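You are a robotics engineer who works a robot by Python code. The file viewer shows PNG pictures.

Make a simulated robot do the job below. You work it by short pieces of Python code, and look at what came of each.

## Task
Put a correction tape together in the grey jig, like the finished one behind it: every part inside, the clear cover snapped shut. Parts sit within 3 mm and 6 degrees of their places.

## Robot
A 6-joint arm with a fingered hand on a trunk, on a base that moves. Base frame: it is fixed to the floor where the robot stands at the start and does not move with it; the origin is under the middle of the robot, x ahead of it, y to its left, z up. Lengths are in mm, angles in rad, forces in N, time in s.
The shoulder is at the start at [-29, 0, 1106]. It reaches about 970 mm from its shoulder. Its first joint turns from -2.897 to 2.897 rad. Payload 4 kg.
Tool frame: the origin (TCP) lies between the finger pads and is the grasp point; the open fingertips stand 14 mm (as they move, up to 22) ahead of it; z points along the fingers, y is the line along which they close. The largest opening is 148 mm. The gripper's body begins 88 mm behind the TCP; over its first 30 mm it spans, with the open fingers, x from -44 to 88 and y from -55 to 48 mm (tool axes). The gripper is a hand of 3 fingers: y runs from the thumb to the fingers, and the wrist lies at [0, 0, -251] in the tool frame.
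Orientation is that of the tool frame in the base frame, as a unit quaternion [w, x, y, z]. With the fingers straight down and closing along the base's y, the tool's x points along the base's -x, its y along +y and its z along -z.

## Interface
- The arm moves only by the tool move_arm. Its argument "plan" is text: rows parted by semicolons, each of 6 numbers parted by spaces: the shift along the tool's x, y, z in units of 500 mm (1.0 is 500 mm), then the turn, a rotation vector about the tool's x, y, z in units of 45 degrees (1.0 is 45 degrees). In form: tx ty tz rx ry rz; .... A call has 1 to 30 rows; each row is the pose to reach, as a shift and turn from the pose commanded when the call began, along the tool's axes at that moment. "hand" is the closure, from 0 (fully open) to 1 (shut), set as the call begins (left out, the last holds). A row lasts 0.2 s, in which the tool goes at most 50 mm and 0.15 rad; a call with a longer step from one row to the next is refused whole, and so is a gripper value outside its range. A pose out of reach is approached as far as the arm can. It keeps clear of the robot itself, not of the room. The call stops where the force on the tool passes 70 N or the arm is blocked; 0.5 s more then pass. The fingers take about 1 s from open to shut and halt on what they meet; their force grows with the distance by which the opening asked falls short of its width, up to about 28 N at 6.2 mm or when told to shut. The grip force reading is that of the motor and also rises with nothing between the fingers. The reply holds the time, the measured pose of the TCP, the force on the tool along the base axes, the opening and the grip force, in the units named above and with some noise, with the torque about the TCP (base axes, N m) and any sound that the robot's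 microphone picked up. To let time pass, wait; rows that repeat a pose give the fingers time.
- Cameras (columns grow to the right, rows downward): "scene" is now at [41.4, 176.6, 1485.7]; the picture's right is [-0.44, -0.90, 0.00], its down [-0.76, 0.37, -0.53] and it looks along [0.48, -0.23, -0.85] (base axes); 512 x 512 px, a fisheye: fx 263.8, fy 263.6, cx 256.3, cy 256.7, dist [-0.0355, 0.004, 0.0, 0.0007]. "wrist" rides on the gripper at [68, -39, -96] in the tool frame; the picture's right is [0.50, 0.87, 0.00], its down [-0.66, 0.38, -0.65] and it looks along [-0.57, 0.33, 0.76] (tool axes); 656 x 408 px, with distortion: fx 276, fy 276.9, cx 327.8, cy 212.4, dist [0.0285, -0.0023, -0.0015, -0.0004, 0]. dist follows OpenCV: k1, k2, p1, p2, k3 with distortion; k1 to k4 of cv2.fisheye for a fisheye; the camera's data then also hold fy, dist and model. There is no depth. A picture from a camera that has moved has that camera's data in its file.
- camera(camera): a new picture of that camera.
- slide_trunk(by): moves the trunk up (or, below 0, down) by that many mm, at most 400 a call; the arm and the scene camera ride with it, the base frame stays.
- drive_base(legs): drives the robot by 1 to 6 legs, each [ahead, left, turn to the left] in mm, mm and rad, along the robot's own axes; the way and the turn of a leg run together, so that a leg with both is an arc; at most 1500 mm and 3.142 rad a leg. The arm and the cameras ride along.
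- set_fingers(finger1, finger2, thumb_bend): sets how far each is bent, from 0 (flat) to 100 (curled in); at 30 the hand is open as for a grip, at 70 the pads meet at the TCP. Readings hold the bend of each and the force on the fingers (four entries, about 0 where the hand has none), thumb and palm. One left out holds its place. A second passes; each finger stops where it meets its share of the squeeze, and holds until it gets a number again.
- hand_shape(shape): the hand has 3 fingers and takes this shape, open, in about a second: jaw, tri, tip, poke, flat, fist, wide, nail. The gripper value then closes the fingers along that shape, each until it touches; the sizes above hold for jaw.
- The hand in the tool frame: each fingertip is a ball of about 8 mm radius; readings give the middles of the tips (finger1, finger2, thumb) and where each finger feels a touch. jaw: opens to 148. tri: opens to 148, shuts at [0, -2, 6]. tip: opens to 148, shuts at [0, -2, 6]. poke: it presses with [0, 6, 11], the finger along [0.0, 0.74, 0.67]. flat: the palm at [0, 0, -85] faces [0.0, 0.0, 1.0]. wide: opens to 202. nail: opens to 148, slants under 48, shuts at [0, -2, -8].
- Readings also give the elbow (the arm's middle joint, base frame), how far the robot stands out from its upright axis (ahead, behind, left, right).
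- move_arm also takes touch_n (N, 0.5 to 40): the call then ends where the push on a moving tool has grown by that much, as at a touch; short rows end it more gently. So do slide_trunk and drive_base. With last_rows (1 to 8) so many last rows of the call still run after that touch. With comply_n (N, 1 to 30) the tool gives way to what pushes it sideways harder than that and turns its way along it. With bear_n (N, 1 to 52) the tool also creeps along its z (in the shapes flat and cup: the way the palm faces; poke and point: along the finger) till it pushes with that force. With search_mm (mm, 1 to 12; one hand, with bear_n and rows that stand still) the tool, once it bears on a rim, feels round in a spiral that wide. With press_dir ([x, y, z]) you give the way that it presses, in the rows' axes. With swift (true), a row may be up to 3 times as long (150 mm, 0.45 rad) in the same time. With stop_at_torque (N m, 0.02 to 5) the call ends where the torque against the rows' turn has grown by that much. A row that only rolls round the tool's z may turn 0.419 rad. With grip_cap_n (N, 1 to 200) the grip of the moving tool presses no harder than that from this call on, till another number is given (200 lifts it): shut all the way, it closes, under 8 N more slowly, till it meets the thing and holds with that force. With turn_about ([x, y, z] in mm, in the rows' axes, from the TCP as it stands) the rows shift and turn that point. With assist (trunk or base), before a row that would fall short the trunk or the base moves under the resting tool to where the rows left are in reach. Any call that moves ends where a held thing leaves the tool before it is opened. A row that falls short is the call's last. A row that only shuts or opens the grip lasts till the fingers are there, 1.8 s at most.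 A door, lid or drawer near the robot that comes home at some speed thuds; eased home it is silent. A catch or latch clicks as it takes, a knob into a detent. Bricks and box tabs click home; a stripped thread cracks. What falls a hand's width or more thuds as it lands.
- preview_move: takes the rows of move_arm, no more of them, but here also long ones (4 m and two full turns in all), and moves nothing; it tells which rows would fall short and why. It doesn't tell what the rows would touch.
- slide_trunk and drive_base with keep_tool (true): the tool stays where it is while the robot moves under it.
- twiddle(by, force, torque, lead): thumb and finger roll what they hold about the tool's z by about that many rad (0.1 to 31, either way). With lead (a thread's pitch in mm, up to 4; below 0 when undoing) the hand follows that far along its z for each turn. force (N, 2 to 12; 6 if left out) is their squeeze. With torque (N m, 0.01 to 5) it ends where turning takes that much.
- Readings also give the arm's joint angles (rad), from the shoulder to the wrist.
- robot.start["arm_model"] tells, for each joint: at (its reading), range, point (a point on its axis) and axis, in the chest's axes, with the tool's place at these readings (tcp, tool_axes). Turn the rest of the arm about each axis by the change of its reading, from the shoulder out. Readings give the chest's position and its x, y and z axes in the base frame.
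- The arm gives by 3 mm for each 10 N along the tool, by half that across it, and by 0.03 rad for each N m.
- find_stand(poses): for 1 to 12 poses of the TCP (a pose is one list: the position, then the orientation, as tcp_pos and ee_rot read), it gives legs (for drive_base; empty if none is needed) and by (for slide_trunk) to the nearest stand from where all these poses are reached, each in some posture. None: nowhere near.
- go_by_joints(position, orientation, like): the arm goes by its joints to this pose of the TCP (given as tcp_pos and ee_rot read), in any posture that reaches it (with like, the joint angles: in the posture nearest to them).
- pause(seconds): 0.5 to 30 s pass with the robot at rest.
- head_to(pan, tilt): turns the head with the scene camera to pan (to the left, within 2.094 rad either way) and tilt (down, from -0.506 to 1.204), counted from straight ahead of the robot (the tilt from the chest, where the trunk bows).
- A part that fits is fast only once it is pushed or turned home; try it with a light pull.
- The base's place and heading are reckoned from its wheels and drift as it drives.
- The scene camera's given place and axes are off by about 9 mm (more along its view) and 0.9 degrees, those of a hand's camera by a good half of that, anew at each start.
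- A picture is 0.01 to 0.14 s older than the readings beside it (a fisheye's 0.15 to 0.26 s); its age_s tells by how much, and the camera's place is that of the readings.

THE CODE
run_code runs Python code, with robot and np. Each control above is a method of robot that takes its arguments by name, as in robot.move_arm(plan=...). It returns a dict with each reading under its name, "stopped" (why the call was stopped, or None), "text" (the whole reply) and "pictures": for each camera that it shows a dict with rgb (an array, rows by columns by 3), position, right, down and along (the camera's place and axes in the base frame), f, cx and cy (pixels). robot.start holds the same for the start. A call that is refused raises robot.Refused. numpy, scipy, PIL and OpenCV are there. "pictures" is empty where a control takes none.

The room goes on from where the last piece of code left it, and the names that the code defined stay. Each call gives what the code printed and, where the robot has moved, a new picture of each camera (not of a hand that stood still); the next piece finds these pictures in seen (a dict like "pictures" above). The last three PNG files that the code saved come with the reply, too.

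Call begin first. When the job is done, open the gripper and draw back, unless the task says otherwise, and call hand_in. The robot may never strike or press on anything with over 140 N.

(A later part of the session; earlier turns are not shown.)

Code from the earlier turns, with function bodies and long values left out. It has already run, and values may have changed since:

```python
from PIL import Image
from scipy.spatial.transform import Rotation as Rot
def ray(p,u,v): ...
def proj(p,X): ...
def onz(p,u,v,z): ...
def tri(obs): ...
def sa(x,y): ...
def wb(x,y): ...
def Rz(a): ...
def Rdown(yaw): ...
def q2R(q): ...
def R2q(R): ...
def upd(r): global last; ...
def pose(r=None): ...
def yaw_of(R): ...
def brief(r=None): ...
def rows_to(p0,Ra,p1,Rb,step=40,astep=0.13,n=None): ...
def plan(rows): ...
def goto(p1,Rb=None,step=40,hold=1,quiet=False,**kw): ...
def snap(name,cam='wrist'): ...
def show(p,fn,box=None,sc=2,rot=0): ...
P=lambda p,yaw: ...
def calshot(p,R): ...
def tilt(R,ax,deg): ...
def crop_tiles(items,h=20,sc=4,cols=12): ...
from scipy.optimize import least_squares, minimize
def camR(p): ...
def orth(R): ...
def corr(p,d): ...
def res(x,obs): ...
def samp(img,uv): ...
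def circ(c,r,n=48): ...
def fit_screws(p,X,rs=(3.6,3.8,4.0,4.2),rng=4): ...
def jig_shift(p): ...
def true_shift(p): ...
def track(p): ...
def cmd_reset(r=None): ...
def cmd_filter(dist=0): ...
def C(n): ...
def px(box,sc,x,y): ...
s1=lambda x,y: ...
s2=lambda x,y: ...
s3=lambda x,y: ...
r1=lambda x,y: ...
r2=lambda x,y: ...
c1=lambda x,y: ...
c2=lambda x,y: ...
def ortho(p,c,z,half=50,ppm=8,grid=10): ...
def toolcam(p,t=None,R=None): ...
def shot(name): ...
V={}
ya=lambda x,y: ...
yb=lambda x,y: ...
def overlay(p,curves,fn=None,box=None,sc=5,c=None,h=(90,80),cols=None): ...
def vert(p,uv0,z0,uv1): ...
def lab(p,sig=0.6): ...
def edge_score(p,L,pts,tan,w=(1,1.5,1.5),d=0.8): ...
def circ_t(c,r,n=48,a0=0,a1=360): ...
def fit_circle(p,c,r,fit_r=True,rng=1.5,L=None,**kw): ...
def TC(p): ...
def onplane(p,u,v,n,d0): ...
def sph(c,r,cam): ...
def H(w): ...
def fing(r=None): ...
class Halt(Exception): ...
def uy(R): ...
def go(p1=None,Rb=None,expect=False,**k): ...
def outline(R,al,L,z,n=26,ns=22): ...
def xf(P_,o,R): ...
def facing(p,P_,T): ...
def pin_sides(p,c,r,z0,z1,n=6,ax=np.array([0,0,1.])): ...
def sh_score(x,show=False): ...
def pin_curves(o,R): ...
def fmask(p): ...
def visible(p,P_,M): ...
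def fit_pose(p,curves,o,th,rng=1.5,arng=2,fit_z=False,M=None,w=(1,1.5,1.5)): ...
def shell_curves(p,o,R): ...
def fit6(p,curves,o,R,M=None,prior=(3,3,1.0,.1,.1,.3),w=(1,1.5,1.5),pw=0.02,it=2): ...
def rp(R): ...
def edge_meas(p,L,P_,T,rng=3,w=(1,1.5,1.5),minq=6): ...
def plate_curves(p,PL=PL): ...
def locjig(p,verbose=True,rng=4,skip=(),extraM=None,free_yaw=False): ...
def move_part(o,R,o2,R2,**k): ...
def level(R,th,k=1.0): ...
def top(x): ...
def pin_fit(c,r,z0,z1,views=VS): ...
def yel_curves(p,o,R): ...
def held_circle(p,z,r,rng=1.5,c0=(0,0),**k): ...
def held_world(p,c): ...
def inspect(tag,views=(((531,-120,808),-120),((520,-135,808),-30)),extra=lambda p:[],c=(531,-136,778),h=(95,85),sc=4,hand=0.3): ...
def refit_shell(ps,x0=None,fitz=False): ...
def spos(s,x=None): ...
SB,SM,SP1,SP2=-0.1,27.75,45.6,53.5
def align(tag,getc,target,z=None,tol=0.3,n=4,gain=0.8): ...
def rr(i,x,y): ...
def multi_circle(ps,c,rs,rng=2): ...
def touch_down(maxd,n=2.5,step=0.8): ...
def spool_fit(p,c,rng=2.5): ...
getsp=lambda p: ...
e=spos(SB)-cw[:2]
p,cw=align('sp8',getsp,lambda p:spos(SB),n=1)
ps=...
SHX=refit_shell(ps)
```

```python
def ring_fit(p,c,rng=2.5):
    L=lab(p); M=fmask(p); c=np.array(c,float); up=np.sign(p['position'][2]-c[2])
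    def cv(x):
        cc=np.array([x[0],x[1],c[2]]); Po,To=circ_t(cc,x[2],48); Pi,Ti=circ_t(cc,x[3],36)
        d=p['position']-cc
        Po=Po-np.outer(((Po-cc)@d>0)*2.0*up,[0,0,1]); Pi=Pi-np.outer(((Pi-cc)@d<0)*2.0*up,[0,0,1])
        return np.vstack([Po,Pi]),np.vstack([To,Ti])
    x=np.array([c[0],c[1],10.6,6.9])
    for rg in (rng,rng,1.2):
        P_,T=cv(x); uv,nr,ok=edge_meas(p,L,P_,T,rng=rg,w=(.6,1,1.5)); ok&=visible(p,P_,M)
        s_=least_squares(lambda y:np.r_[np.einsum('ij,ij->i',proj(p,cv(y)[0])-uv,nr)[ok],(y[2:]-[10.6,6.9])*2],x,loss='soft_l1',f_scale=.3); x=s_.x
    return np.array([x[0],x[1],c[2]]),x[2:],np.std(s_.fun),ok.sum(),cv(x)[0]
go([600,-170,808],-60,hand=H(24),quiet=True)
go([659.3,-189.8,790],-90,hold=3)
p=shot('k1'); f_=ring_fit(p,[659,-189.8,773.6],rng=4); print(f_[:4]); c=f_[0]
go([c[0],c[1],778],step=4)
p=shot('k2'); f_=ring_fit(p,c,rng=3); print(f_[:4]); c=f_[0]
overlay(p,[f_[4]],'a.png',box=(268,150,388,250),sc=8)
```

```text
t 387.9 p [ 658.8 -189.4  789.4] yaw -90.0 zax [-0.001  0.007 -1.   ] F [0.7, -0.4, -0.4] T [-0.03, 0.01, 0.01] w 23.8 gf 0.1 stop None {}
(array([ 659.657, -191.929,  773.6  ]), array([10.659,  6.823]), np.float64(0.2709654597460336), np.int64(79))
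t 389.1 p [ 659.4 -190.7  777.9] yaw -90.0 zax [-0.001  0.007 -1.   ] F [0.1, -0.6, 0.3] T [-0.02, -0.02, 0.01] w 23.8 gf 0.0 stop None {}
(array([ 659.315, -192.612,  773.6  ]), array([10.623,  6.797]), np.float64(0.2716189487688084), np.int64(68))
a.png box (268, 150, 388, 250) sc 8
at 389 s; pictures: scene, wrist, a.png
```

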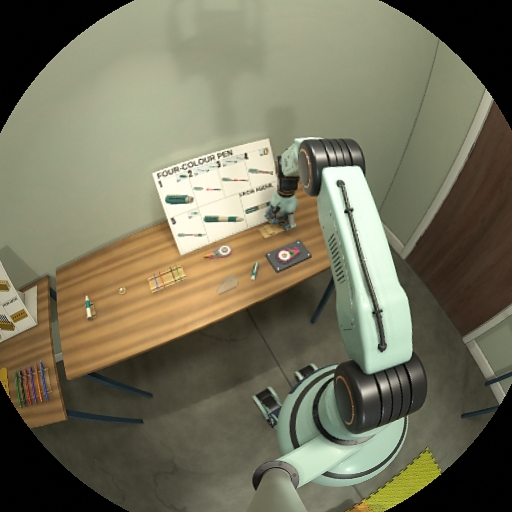

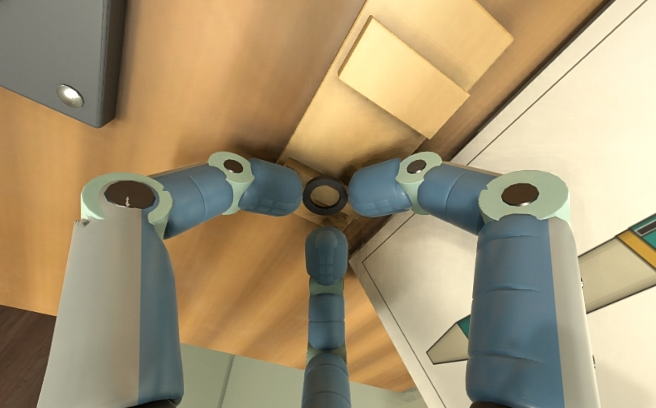

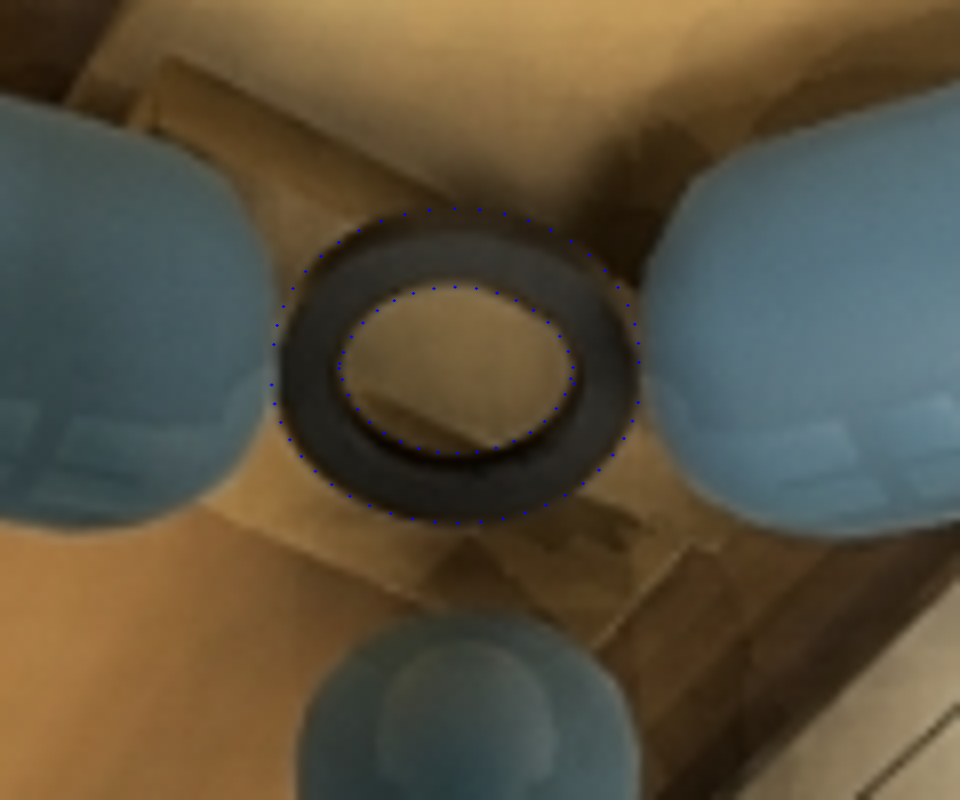

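```python
go(d=[-0.1,-0.3,-3],step=1.5,filt=False,touch_n=2.5)
touch_down(6,n=2,step=.5)
p=shot('k3'); t=TC(p); f_=ring_fit(t,[0,0,-2],rng=3); print(f_[:4])
overlay(t,[f_[4]],'a.png',box=(268,150,388,250),sc=8)
r=upd(robot.pause(seconds=1)); print(r.get('mean force')); fing()
```

```text
t 390.3 p [ 659.3 -192.8  773.6] yaw -90.0 zax [-0.001  0.007 -1.   ] F [0.3, 0.2, 0.3] T [0.04, 0.02, 0.02] w 23.8 gf 0.1 stop None {}
t 392.6 p [ 659.1 -192.3  771.1] yaw -90.0 zax [-0.003  0.006 -1.   ] F [0.8, -1.0, 0.6] T [0.0, 0.01, 0.03] w 23.8 gf 0.1 stop stopped in row 9: the force on the tool changed by as much as was asked; the commanded pose now lies on the row's line, as far along as the tool got {}
  >> ["stopped in row 9: the force on the tool changed by as much as was asked; the commanded pose now lies on the row's line, as far along as the tool got"]
  tips [[17.5, 10.3, -7.5], [-17.5, 9.8, -8.4], [-0.2, -19.2, -8.6]] ff [0.0, 0.0, 0.0, 0.0, 0.5, 0.0] touch [None, None, [-0.4, -20.7, -0.1]] w 23.8 gf 0.1
(array([ 0.32 , -0.321, -2.   ]), array([10.654,  6.798]), np.float64(0.2993711112374894), np.int64(68))
a.png box (268, 150, 388, 250) sc 8
[0.1, -0.32, 0.37]
  tips [[17.5, 10.3, -7.5], [-17.5, 9.8, -8.4], [-0.2, -20.1, -9.2]] ff [0.0, 0.0, 0.1, 0.0, 0.0, 0.0] touch None w 24.5 gf 0.0
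at 394 s; pictures: scene, wrist, a.png
```

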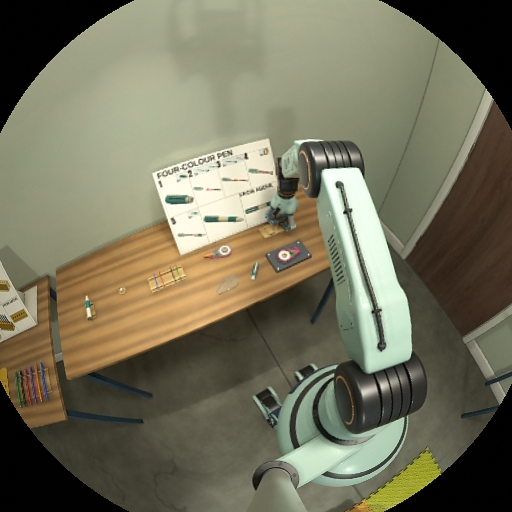

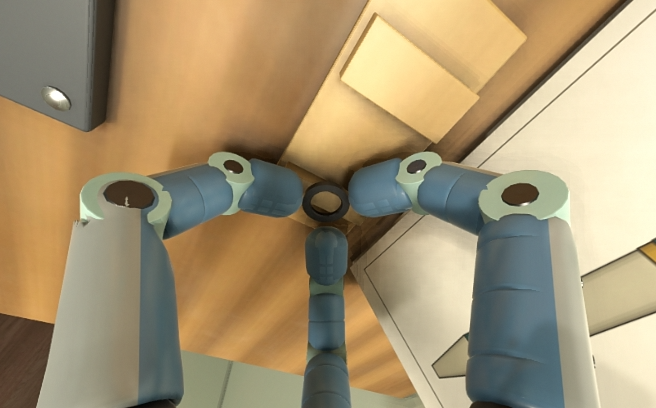

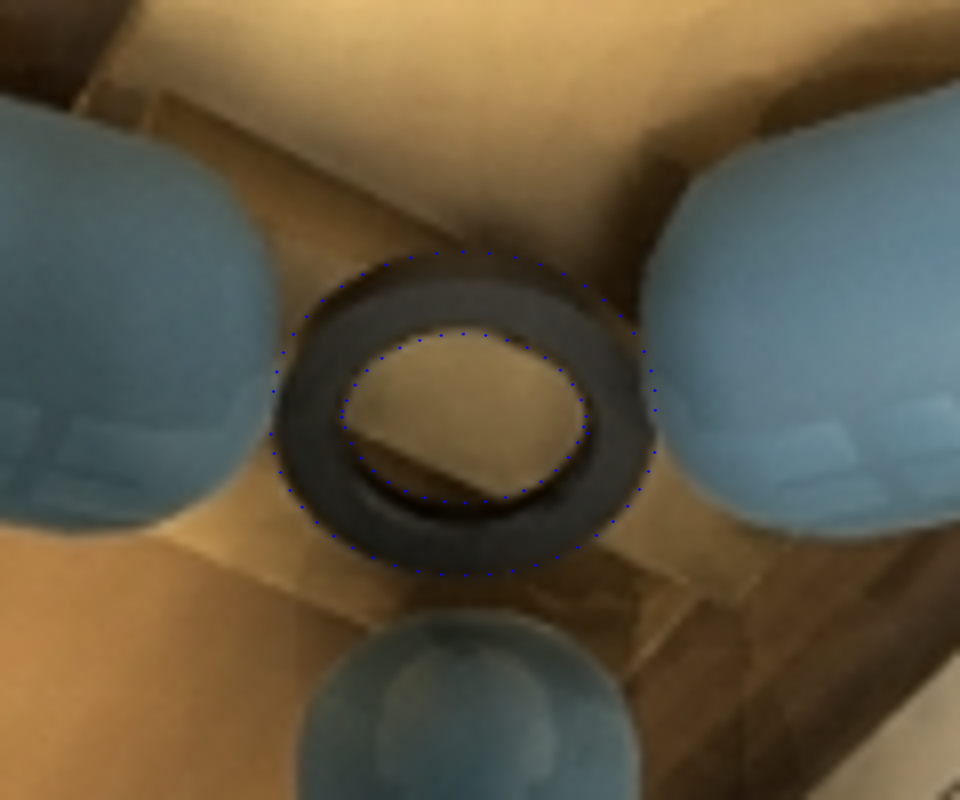

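```python
go(hand=1.0,grip_cap_n=4,hold=9,filt=False); fing()
pa=shot('k4')
go(d=[0,0,3],step=1.5,filt=False); fing()
pb=shot('k5')
upd(robot.pause(seconds=5)); fing()
pc=shot('k6')
ims=[]
for q_ in (pa,pb,pc):
    f_=ring_fit(TC(q_),[0,0,-2],rng=3); print(f_[:4]); ims.append(overlay(TC(q_),[f_[4]],box=(278,160,378,245),sc=6))
Image.fromarray(np.hstack(ims)).save('a.png')
```

```text
t 396.4 p [ 659.1 -192.3  771.1] yaw -90.0 zax [-0.001  0.007 -1.   ] F [0.2, 1.0, 0.5] T [-0.02, -0.01, -0.03] w 16.5 gf 3.6 stop None {}
  tips [[12.8, 6.5, -8.5], [-13.9, 6.6, -9.4], [0.0, -16.6, -8.6]] ff [3.1, 2.8, 0.0, 0.1, 2.6, 0.0] touch [[8.8, 3.7, -2.2], [-9.4, 3.0, -2.9], [-0.2, -10.9, -1.1]] w 16.5 gf 3.6
t 397.2 p [ 659.9 -191.   776.3] yaw -90.0 zax [-0.001  0.007 -1.   ] F [0.9, -0.7, 0.1] T [-0.02, -0.01, 0.0] w 16.5 gf 4.2 stop None {}
  tips [[12.8, 6.5, -8.5], [-13.9, 6.6, -9.4], [0.0, -16.6, -8.6]] ff [3.0, 2.8, 0.0, 0.0, 2.5, 0.1] touch [[8.6, 4.3, -1.7], [-9.1, 3.4, -1.5], [-0.4, -11.0, -2.3]] w 16.5 gf 4.2
  tips [[13.1, 6.5, -8.1], [-12.3, 6.8, -8.0], [-0.4, -16.1, -9.1]] ff [2.4, 2.5, 0.0, 0.0, 2.2, 0.1] touch [[8.9, 3.6, -1.2], [-8.1, 4.3, -0.7], [-0.5, -10.2, -2.1]] w 16.2 gf 4.2
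(array([-0.463, -0.781, -2.   ]), array([10.705,  6.884]), np.float64(0.16543448332176225), np.int64(34))
(array([-0.431, -0.801, -2.   ]), array([10.732,  6.944]), np.float64(0.14664130437387962), np.int64(33))
(array([-0.436, -0.362, -2.   ]), array([10.487,  6.768]), np.float64(0.3796158983050439), np.int64(33))
at 402 s; pictures: scene, wrist, a.png
```

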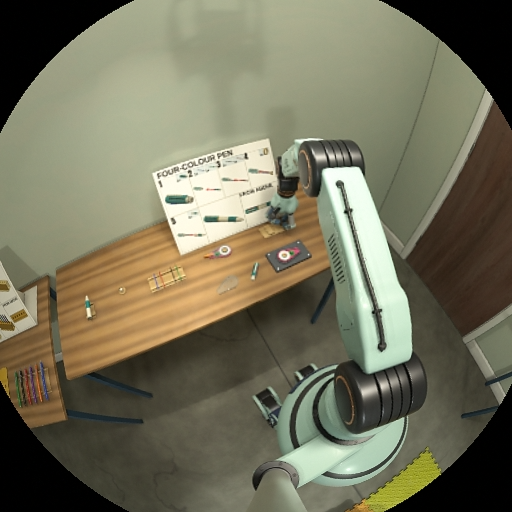

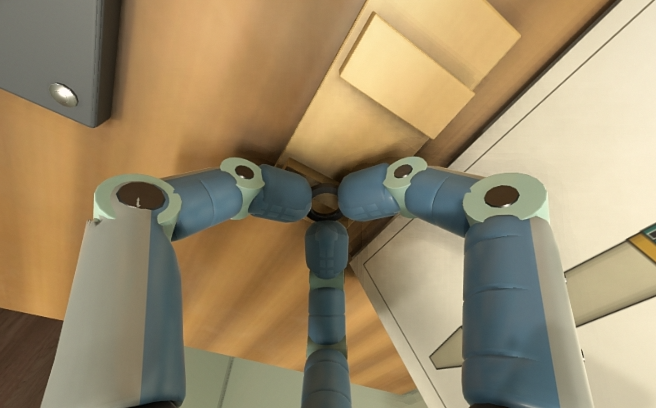

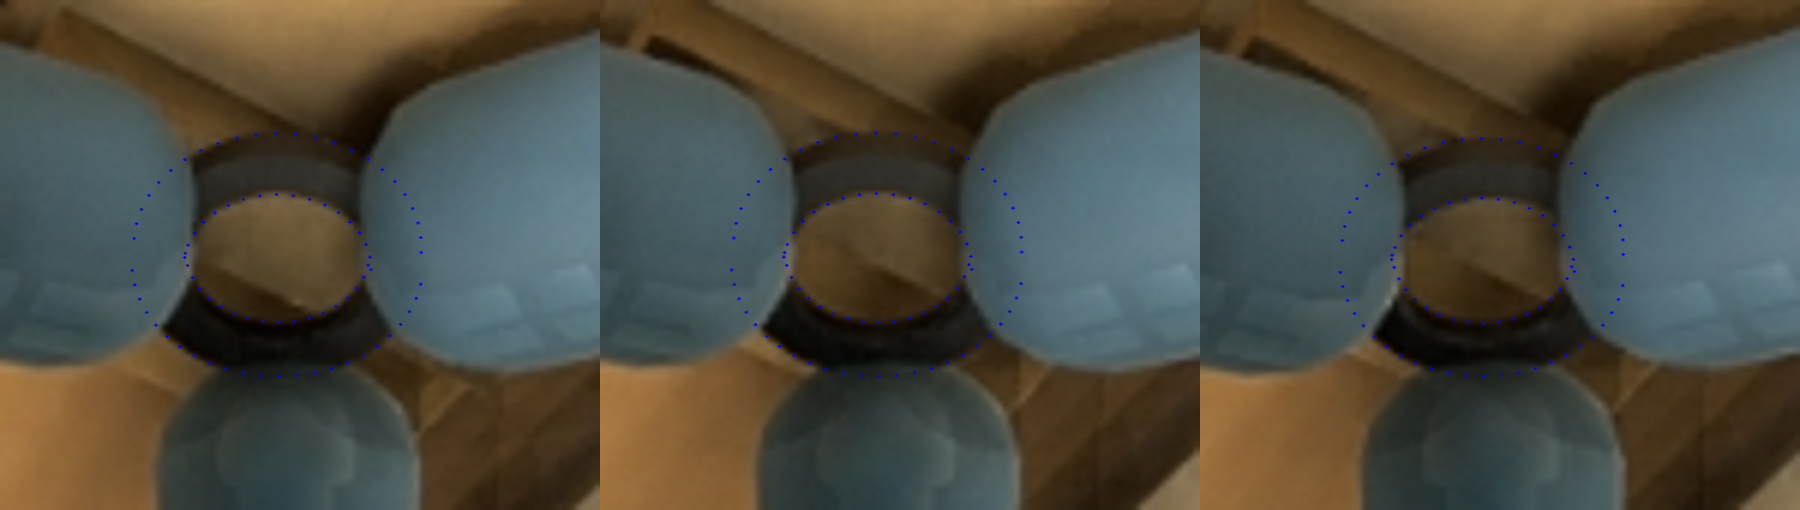

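```python
go(d=[-3,0,18],step=6,hold=0,quiet=True)
B_=spos(SB)
go([B_[0]+0.6,B_[1]+0.8,794],-60,n=13); fing()
go(d=[0,0,-4.5],step=2,quiet=True)
getk=lambda p:ring_fit(TC(p),[0,-.5,-2.5],rng=2.5)[0]
p,cw=align('k7',getk,lambda p:spos(SB),n=1)
f_=ring_fit(TC(p),[0,-.5,-2.5],rng=2.5); print(f_[:4])
overlay(p,[np.array([held_world(p,x) for x in f_[4]]),circ([*spos(SB),787.5],2.2,12),circ([*spos(SB),785.2],5.5,24)],'a.png',box=(268,140,388,250),sc=8)
```

```text
t 406.6 p [ 531.7 -118.4  794.5] yaw -60.0 zax [-0.004  0.    -1.   ] F [0.5, -0.1, 0.6] T [0.01, -0.01, 0.03] w 16.1 gf 3.9 stop None {}
  tips [[13.2, 5.9, -7.9], [-11.9, 7.3, -7.6], [-0.4, -16.1, -9.1]] ff [2.4, 2.0, 0.0, 0.0, 2.4, 0.0] touch [[9.0, 5.5, -1.2], [-7.4, 4.0, -1.2], [1.1, -11.0, -0.7]] w 16.1 gf 3.9
  c [ 0.49 -1.28 -2.5 ] cw [ 530.52 -118.15  792.95] err [ 0.54 -0.49] fix [ 0.38 -0.23  0.46]
(array([ 0.492, -1.278, -2.5  ]), array([10.807,  7.018]), np.float64(0.32166698534463584), np.int64(20))
a.png box (268, 140, 388, 250) sc 8
at 408 s; pictures: scene, wrist, a.png
```

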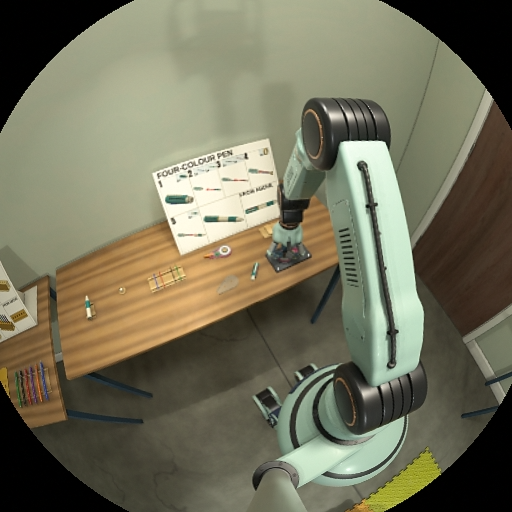

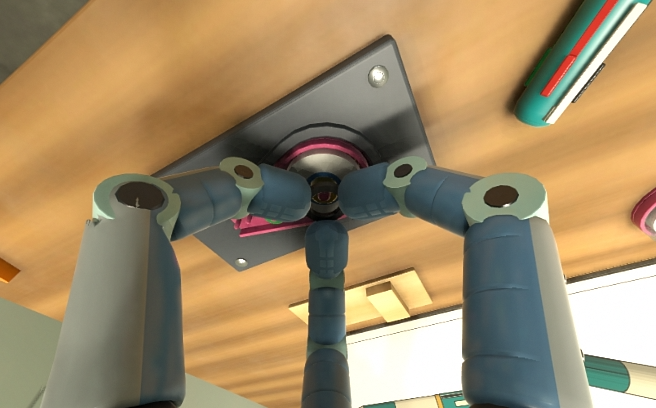

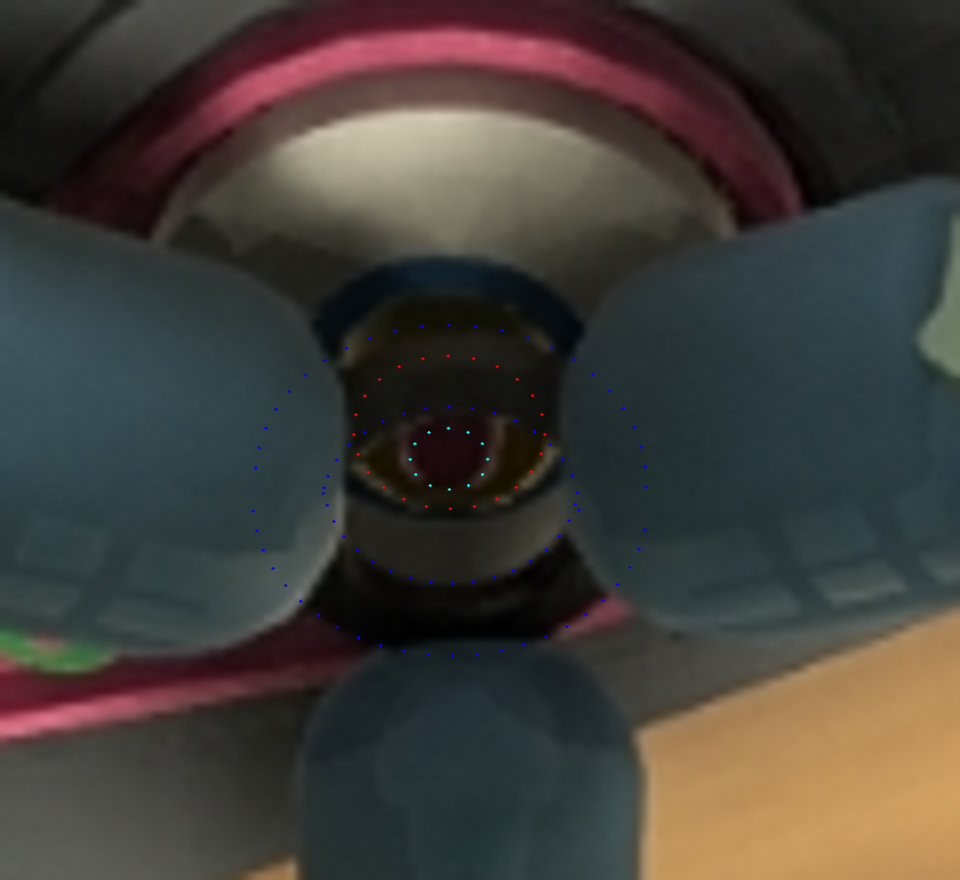

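```python
go(d=[0.3,-0.3,-3],step=1.5,filt=False,touch_n=2.5)
pa=locjig(shot('k8'))
touch_down(8,n=2,step=.6)
p=locjig(shot('k9'))
def bright(p,g=0.55):
    q=dict(p); q['rgb']=(255*(p['rgb']/255.)**g).astype(np.uint8); return q
Image.fromarray(np.hstack([overlay(bright(q_),[],box=(278,155,378,245),sc=8) for q_ in (pa,p)])).save('a.png')
```

```text
t 408.7 p [ 532.1 -116.6  787.1] yaw -60.2 zax [ 0.002 -0.004 -1.   ] F [0.0, -0.4, 0.0] T [0.01, 0.02, 0.01] w 16.1 gf 3.9 stop None {}
  jig fix [-0.1  -0.44  0.29] [-0.001 -0.    -0.   ] tcpJ [ 531.73 -118.24  787.25] [(1, [1.4, 0.0]), (2, [0.0, 0.2])] 34 0.09
t 411.0 p [ 531.3 -117.6  782.9] yaw -60.2 zax [ 0.002 -0.004 -1.   ] F [-0.2, -0.2, 0.6] T [0.0, -0.03, 0.0] w 16.0 gf 4.4 stop stopped in row 9: the force on the tool changed by as much as was asked; the commanded pose now lies on the row's line, as far along as the tool got {}
  >> ["stopped in row 9: the force on the tool changed by as much as was asked; the commanded pose now lies on the row's line, as far along as the tool got"]
  tips [[13.1, 8.2, -9.0], [-12.9, 6.6, -8.2], [-0.4, -16.1, -9.1]] ff [2.4, 2.6, 0.0, 0.1, 2.0, 0.0] touch [[7.6, 3.5, -2.1], [-8.7, 5.0, -1.3], [0.5, -11.0, -1.8]] w 16.0 gf 4.4
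  jig fix [ 0.1  -0.17  0.22] [-0.001 -0.    -0.   ] tcpJ [ 531.66 -118.14  783.29] [(1, [0.8, -0.5]), (2, [-0.0, 0.2])] 34 0.11
at 411 s; pictures: scene, wrist, a.png
```

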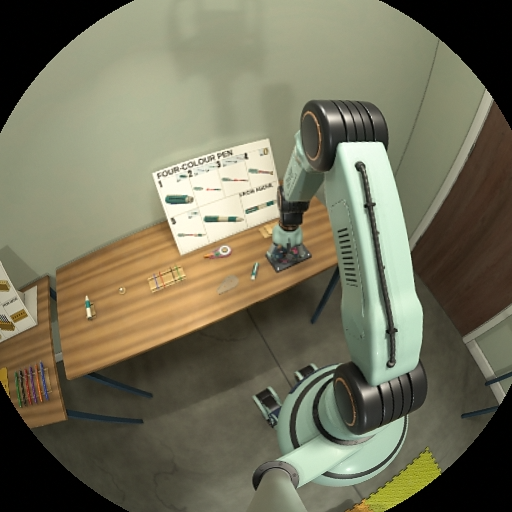

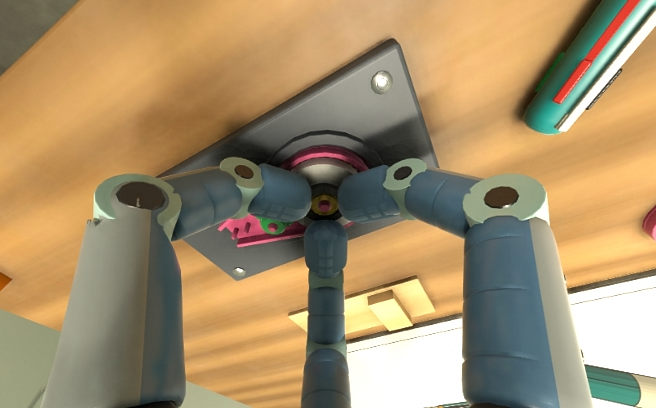

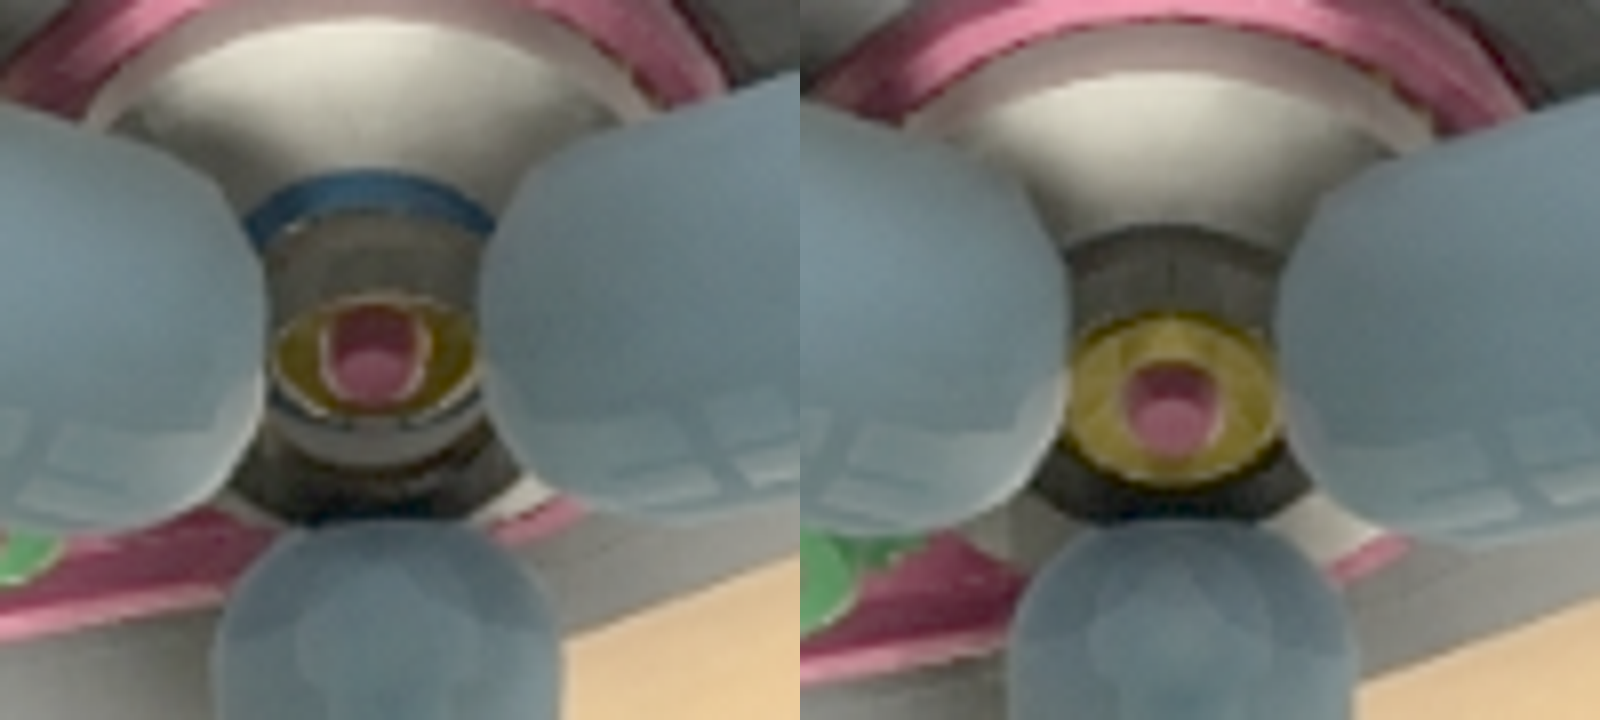

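```python
touch_down(4,n=4,step=.5)
p=locjig(shot('k10')); show(bright(p),'b.png',box=(278,155,378,245),sc=8)
go(d=[0,0,0.6],hand=H(24),hold=5,filt=False); fing()
go(d=[0,0,22],step=5,quiet=True)
ps=inspect('ik',extra=lambda p:[circ([*spos(SB),784],10.6,30)],sc=5)
SHX=refit_shell(ps)
print(multi_circle(ps,[*spos(SB),784],[10.6]))
```

```text
t 412.8 p [ 531.5 -117.3  780.7] yaw -60.2 zax [ 0.002 -0.004 -1.   ] F [0.2, -0.2, 0.9] T [-0.01, 0.0, -0.03] w 16.2 gf 4.0 stop stopped in row 6: the force on the tool changed by as much as was asked; the commanded pose now lies on the row's line, as far along as the tool got {}
  >> ["stopped in row 6: the force on the tool changed by as much as was asked; the commanded pose now lies on the row's line, as far along as the tool got"]
  tips [[13.0, 7.0, -9.0], [-11.7, 6.8, -7.6], [-0.4, -16.1, -9.1]] ff [2.7, 2.8, 0.1, 0.0, 2.6, 0.0] touch [[8.8, 4.2, -1.9], [-7.9, 4.0, -1.1], [0.4, -11.1, -1.8]] w 16.2 gf 4.0
  jig fix [-0.06 -0.02  0.86] [-0.001 -0.001  0.   ] tcpJ [ 532.06 -118.32  781.83] [(1, [1.0, -0.5]), (2, [0.0, 0.2])] 33 0.09
t 414.8 p [ 531.6 -117.3  780.7] yaw -60.2 zax [ 0.002 -0.004 -1.   ] F [-0.9, 1.2, -0.6] T [0.01, 0.01, 0.01] w 23.5 gf 0.1 stop None {}
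  tips [[17.2, 9.4, -10.2], [-17.0, 9.4, -8.2], [-0.2, -20.2, -8.8]] ff [0.0, 0.1, 0.0, 0.1, 0.0, 0.0] touch None w 23.5 gf 0.1
  jig fix [ 0.48 -0.57  0.55] [-0.     0.    -0.002] tcpJ [ 531.94 -120.33  809.02] [(0, [0.1, -0.2]), (1, [0.1, -0.2]), (2, [-0.2, 0.0]), (3, [0.0, 0.0])] 44 0.17
  jig fix [-0.04 -0.36  0.45] [-0.    -0.001 -0.   ] tcpJ [ 520.49 -135.43  808.89] [(0, [-0.0, -0.1]), (2, [0.0, -0.0])] 39 0.09
  shell [ 531.19 -118.84  -91.6   779.55] 0.18 139
(array([ 530.754, -118.988,  783.808]), array([10.92]), array([-0.034,  0.034,  0.034, -0.034]), np.float64(0.4950051874643724))
at 422 s; pictures: scene, wrist, b.png, a.png
```

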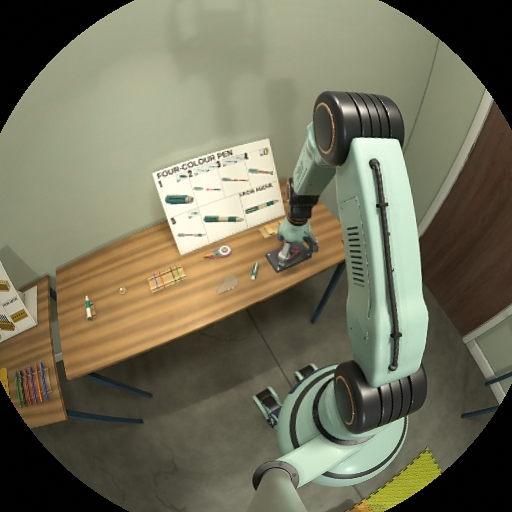

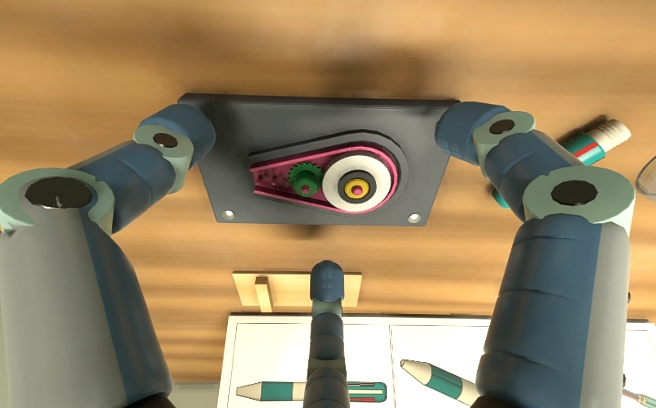

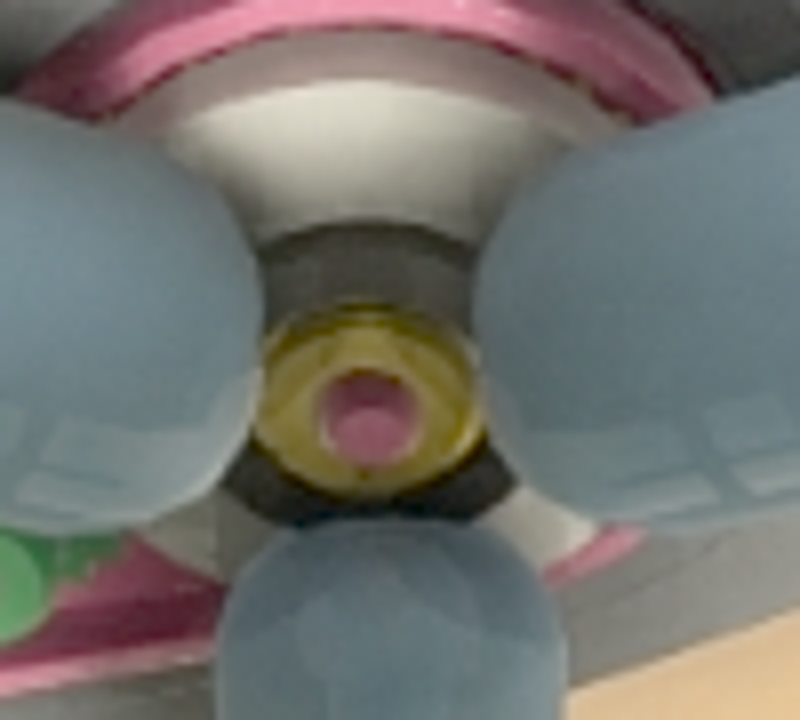

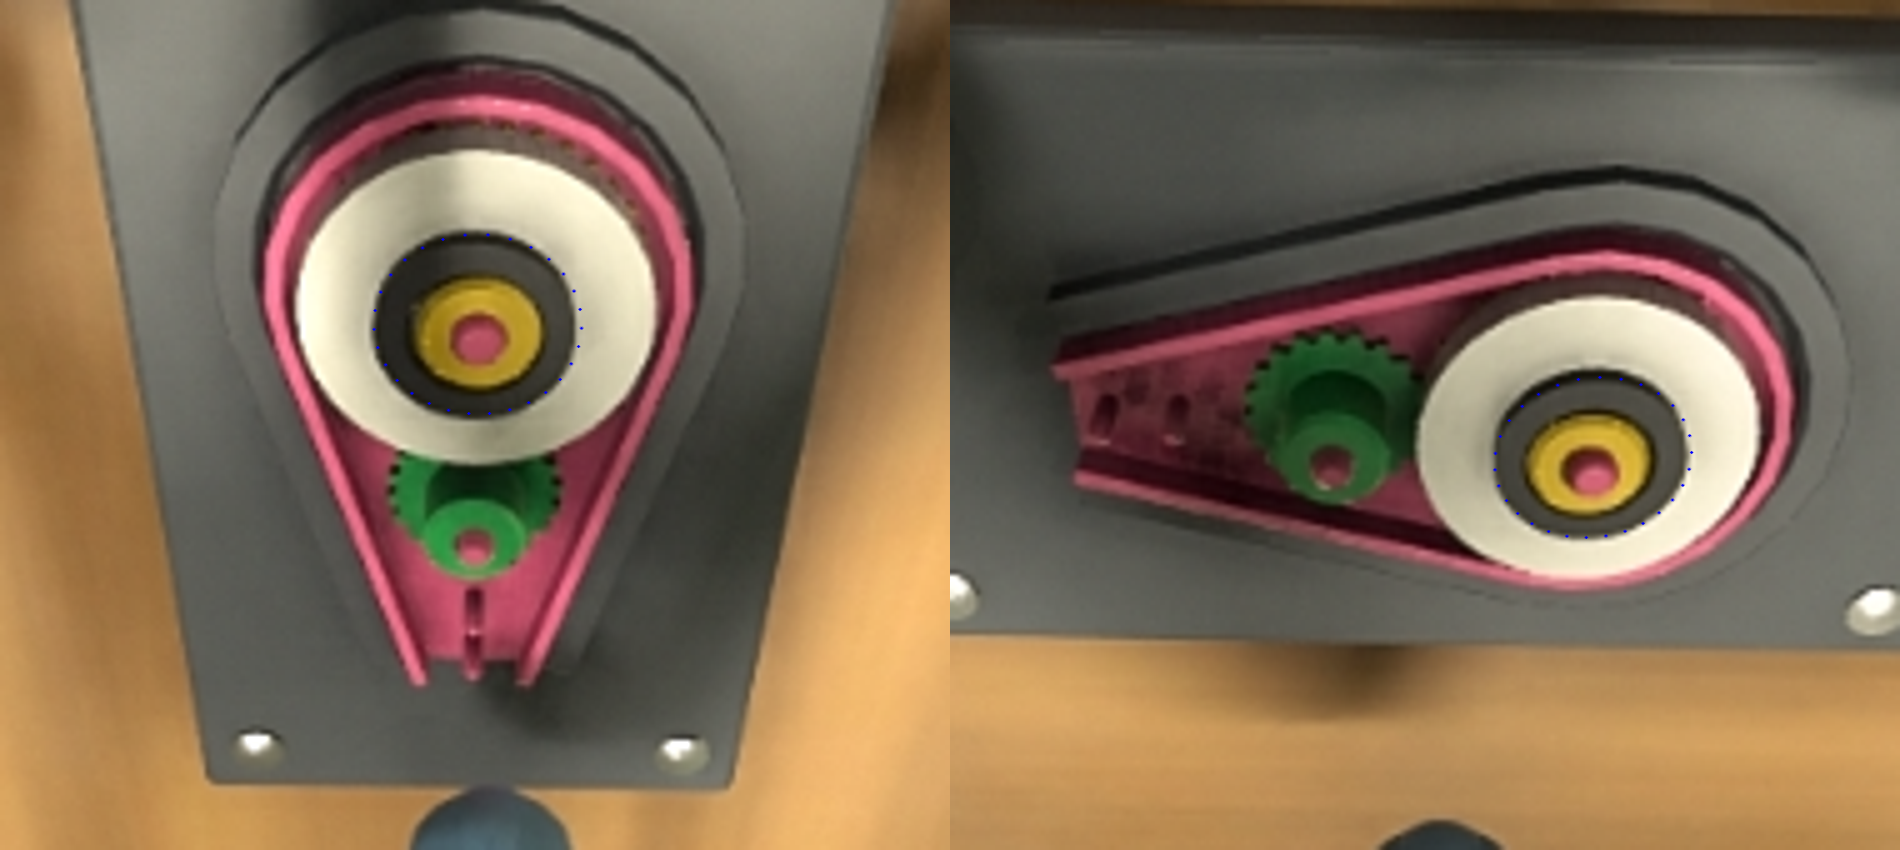

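```python
go([500,-300,808],-30,quiet=True)
for i,(pp,yaw) in enumerate([((485,-350,790),-30),((485,-350,790),-120),((485,-350,790),-210)]):
    go(pp,yaw,hand=0.4,hold=3); shot('t%d'%i)
Image.fromarray(np.hstack([overlay(V['t%d'%i],[],box=(278,125,378,225),sc=6) for i in range(3)])).save('a.png')
```

```text
t 424.9 p [ 484.9 -351.3  789.4] yaw -30.1 zax [-0.001 -0.002 -1.   ] F [-0.2, -0.1, 0.5] T [0.05, 0.06, 0.0] w 87.9 gf 0.0 stop None {}
t 428.2 p [ 484.8 -348.6  790.6] yaw -120.0 zax [ 0.003 -0.005 -1.   ] F [0.3, 0.5, 0.0] T [0.01, -0.02, 0.0] w 88.3 gf 0.0 stop None {}
t 431.5 p [ 484.7 -348.8  790.4] yaw 150.1 zax [ 0. -0. -1.] F [0.2, 0.6, -0.1] T [0.0, 0.01, 0.0] w 88.3 gf 0.0 stop None {}
at 432 s; pictures: scene, wrist, a.png
```

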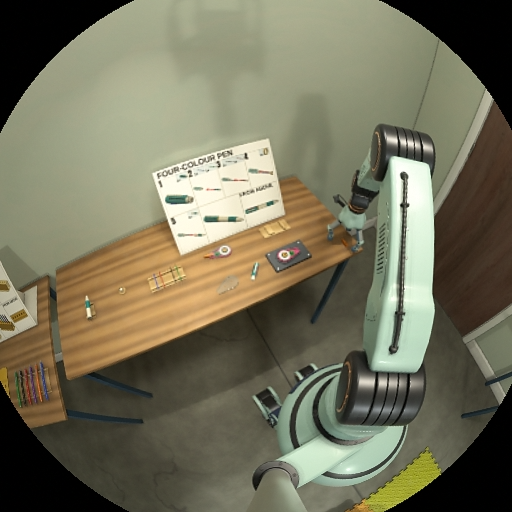

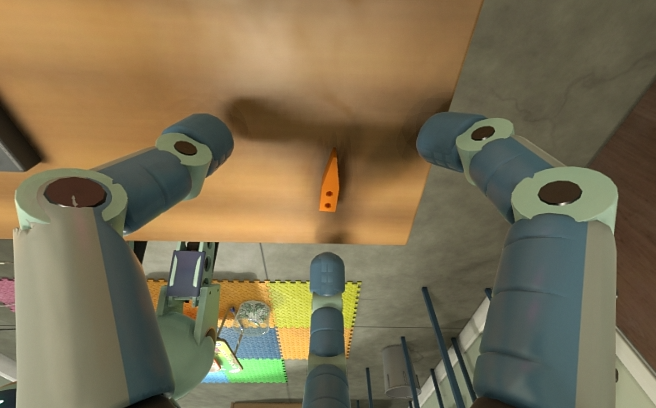

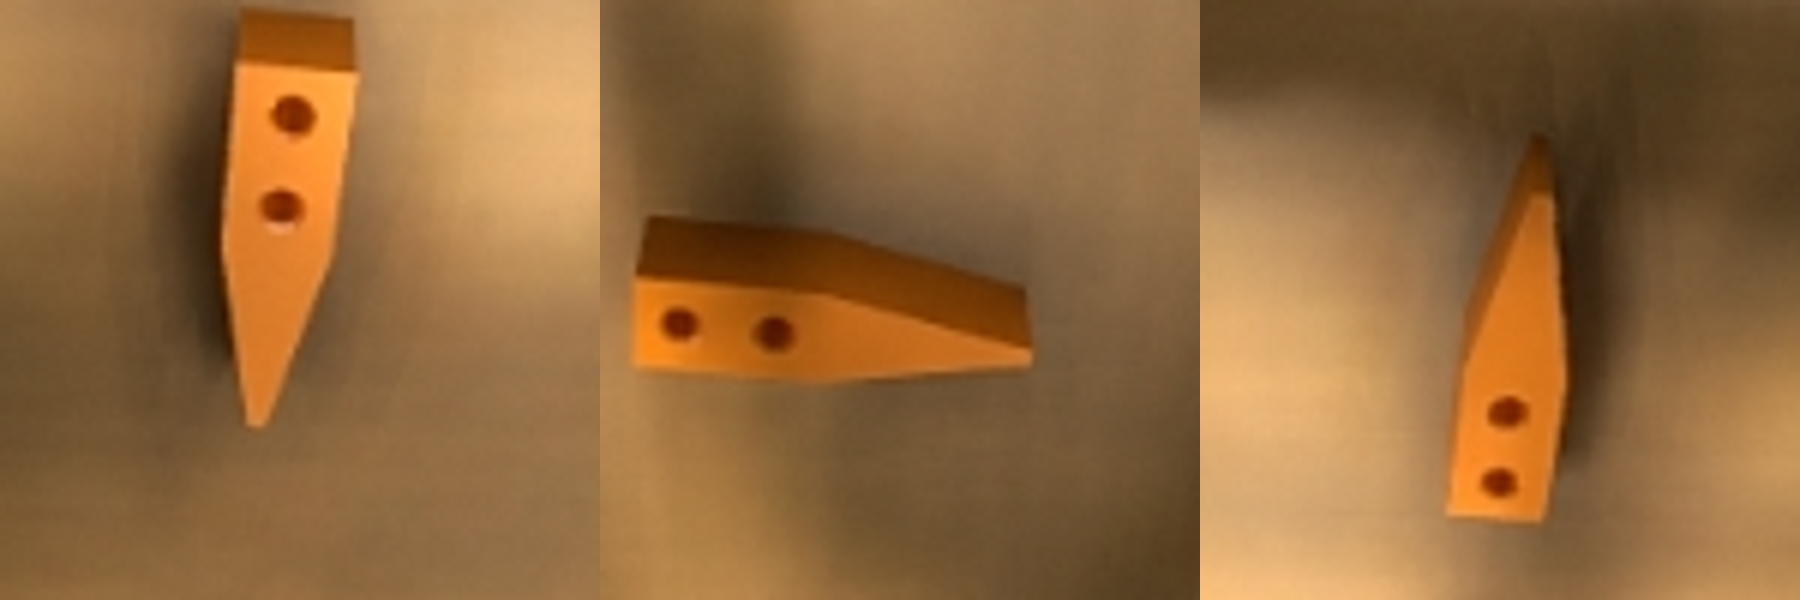

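```python
def tt(i,x,y): return (V['t%d'%i],*px((278,125),6,x-600*i,y))
K={}
for n,o in [('h1',[tt(0,293,115),tt(1,680,324),tt(2,1499,483)]),('h2',[tt(0,282,207),tt(1,774,333),tt(2,1507,412)]),('rearL',[tt(0,358,72),tt(1,636,276),tt(2,1447,515)]),('rearR',[tt(0,236,62),tt(1,634,366),tt(2,1543,521)]),('rearLb',[tt(0,353,17),tt(1,650,215)]),('nose',[tt(0,256,427),tt(1,1033,358),tt(2,1543,195)]),('noseb',[tt(1,1024,290),tt(2,1538,131)]),('kinkL',[tt(0,333,257),tt(1,823,293),tt(2,1464,372)]),('kinkR',[tt(0,223,246),tt(1,822,383),tt(2,1567,381)])]:
    K[n]=tri(o)[0]; print(n,tri(o))
ax=K['nose']-(K['rearL']+K['rearR'])/2; TTH=np.degrees(np.arctan2(ax[1],ax[0])); print(TTH)
for n in K: print(n,(K[n]-K['h1'])@Rz(TTH))
```

```text
h1 (array([ 466.952, -350.346,  770.012]), [0.4, 0.5, 0.2])
h2 (array([ 474.879, -351.183,  769.995]), [0.4, 0.5, 0.2])
rearL (array([ 463.537, -345.513,  770.231]), [0.6, 0.8, 0.3])
rearR (array([ 462.607, -354.498,  770.215]), [0.4, 0.6, 0.2])
rearLb (array([ 463.825, -345.799,  759.741]), [0.6, 0.6])
nose (array([ 496.672, -353.754,  770.304]), [0.5, 0.6, 0.2])
noseb (array([ 496.941, -353.513,  760.664]), [0.1, 0.1])
kinkL (array([ 479.26 , -347.234,  770.143]), [0.4, 0.3, 0.1])
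kinkR (array([ 478.52 , -356.186,  770.195]), [0.6, 0.7, 0.2])
-6.36607374731105
h1 [0. 0. 0.]
h2 [ 7.971  0.047 -0.017]
rearL [-3.929  4.425  0.218]
rearR [-3.858 -4.608  0.203]
rearLb [ -3.611   4.172 -10.272]
nose [29.915 -0.092  0.291]
noseb [30.156  0.178 -9.348]
kinkL [11.887  4.458  0.131]
kinkR [12.145 -4.521  0.183]
at 432 s; pictures: none, as the robot has not moved
```

```python
TH=9.7
TPOLY=np.array([[-3.95,-4.5],[12,-4.5],[30,-.7],[30,.7],[12,4.5],[-3.95,4.5]])
def tip_curves(p,o,R):
    Ps=[];Ts=[]; cam=R.T@(p['position']-o)
    for i in range(6):
        a,b=TPOLY[i],TPOLY[(i+1)%6]; L=np.linalg.norm(b-a); t=(b-a)/L; n=max(1,int(L/1.5)); s=(np.arange(n)+.5)/n
        q=a+np.outer(s,b-a); N=np.array([t[1],-t[0]])
        Ps.append(np.c_[q,np.full(n,0.)]); Ts.append(np.tile([*t,0],(n,1)))
        if N@(cam[:2]-a)>8: Ps.append(np.c_[q,np.full(n,-TH)]); Ts.append(np.tile([*t,0],(n,1)))
    for s in (0,8):
        a,b=circ_t([s,0,0],1.65,10); Ps.append(a); Ts.append(b)
    return xf(np.vstack(Ps),o,R),np.vstack(Ts)@R.T
def fit_edges(p,curves,o,R,prior=(2,2,.3,.003,.003,.1),rngs=(3,2,1.3),w=(1,1,1),M=None,minq=6,ret=False):
    L=lab(p); M=fmask(p) if M is None else M; o0=np.array(o,float); R0_=R.copy(); x=np.zeros(6)
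    get=lambda x:(o0+x[:3],Rot.from_rotvec(x[3:]).as_matrix()@R0_)
    for rg in rngs:
        o,R=get(x); P_,T=curves(p,o,R); uv,nr,ok=edge_meas(p,L,P_,T,rng=rg,w=w,minq=minq); ok&=visible(p,P_,M); P0=(P_-o)@R
        def r_(x):
            e=np.einsum('ij,ij->i',proj(p,xf(P0,*get(x)))-uv,nr)[ok]/.5
            return np.r_[e/np.sqrt(1+e*e)**.9,x/np.array(prior)]
        s_=least_squares(r_,x,x_scale=[1,1,1,.02,.02,.02]); x=s_.x
    o,R=get(x); e=np.einsum('ij,ij->i',proj(p,xf(P0,o,R))-uv,nr)[ok]
    return o,R,(int(ok.sum()),round(float(np.median(np.abs(e))),2))
def grasp_tip(o,R): return o+R@[12.3,2.8,0], np.degrees(np.arctan2(R[1,0],R[0,0]))-6.1
to,tR=K['h1'].copy(),Rz(TTH); to[2]=770.15
g,gy=grasp_tip(to,tR)
go([g[0],g[1],790],-110,hand=H(26),quiet=True)
go([g[0],g[1],778],gy,hold=3)
p=shot('t3'); to,tR,q=fit_edges(p,tip_curves,to,tR); print(to,rp(tR),q)
overlay(p,[tip_curves(p,to,tR)[0]],'a.png',box=(268,140,388,250),sc=8)
```

```text
t 438.4 p [ 479.8 -350.5  777.5] yaw -12.4 zax [-0.002  0.004 -1.   ] F [0.7, 0.1, 1.1] T [0.01, 0.0, -0.04] w 26.0 gf 0.0 stop None {}
[ 467.178 -349.937  770.101] yaw -6.2 up [ 0.    -0.001  1.   ] (92, 0.1)
a.png box (268, 140, 388, 250) sc 8
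at 438 s; pictures: scene, wrist, a.png
```

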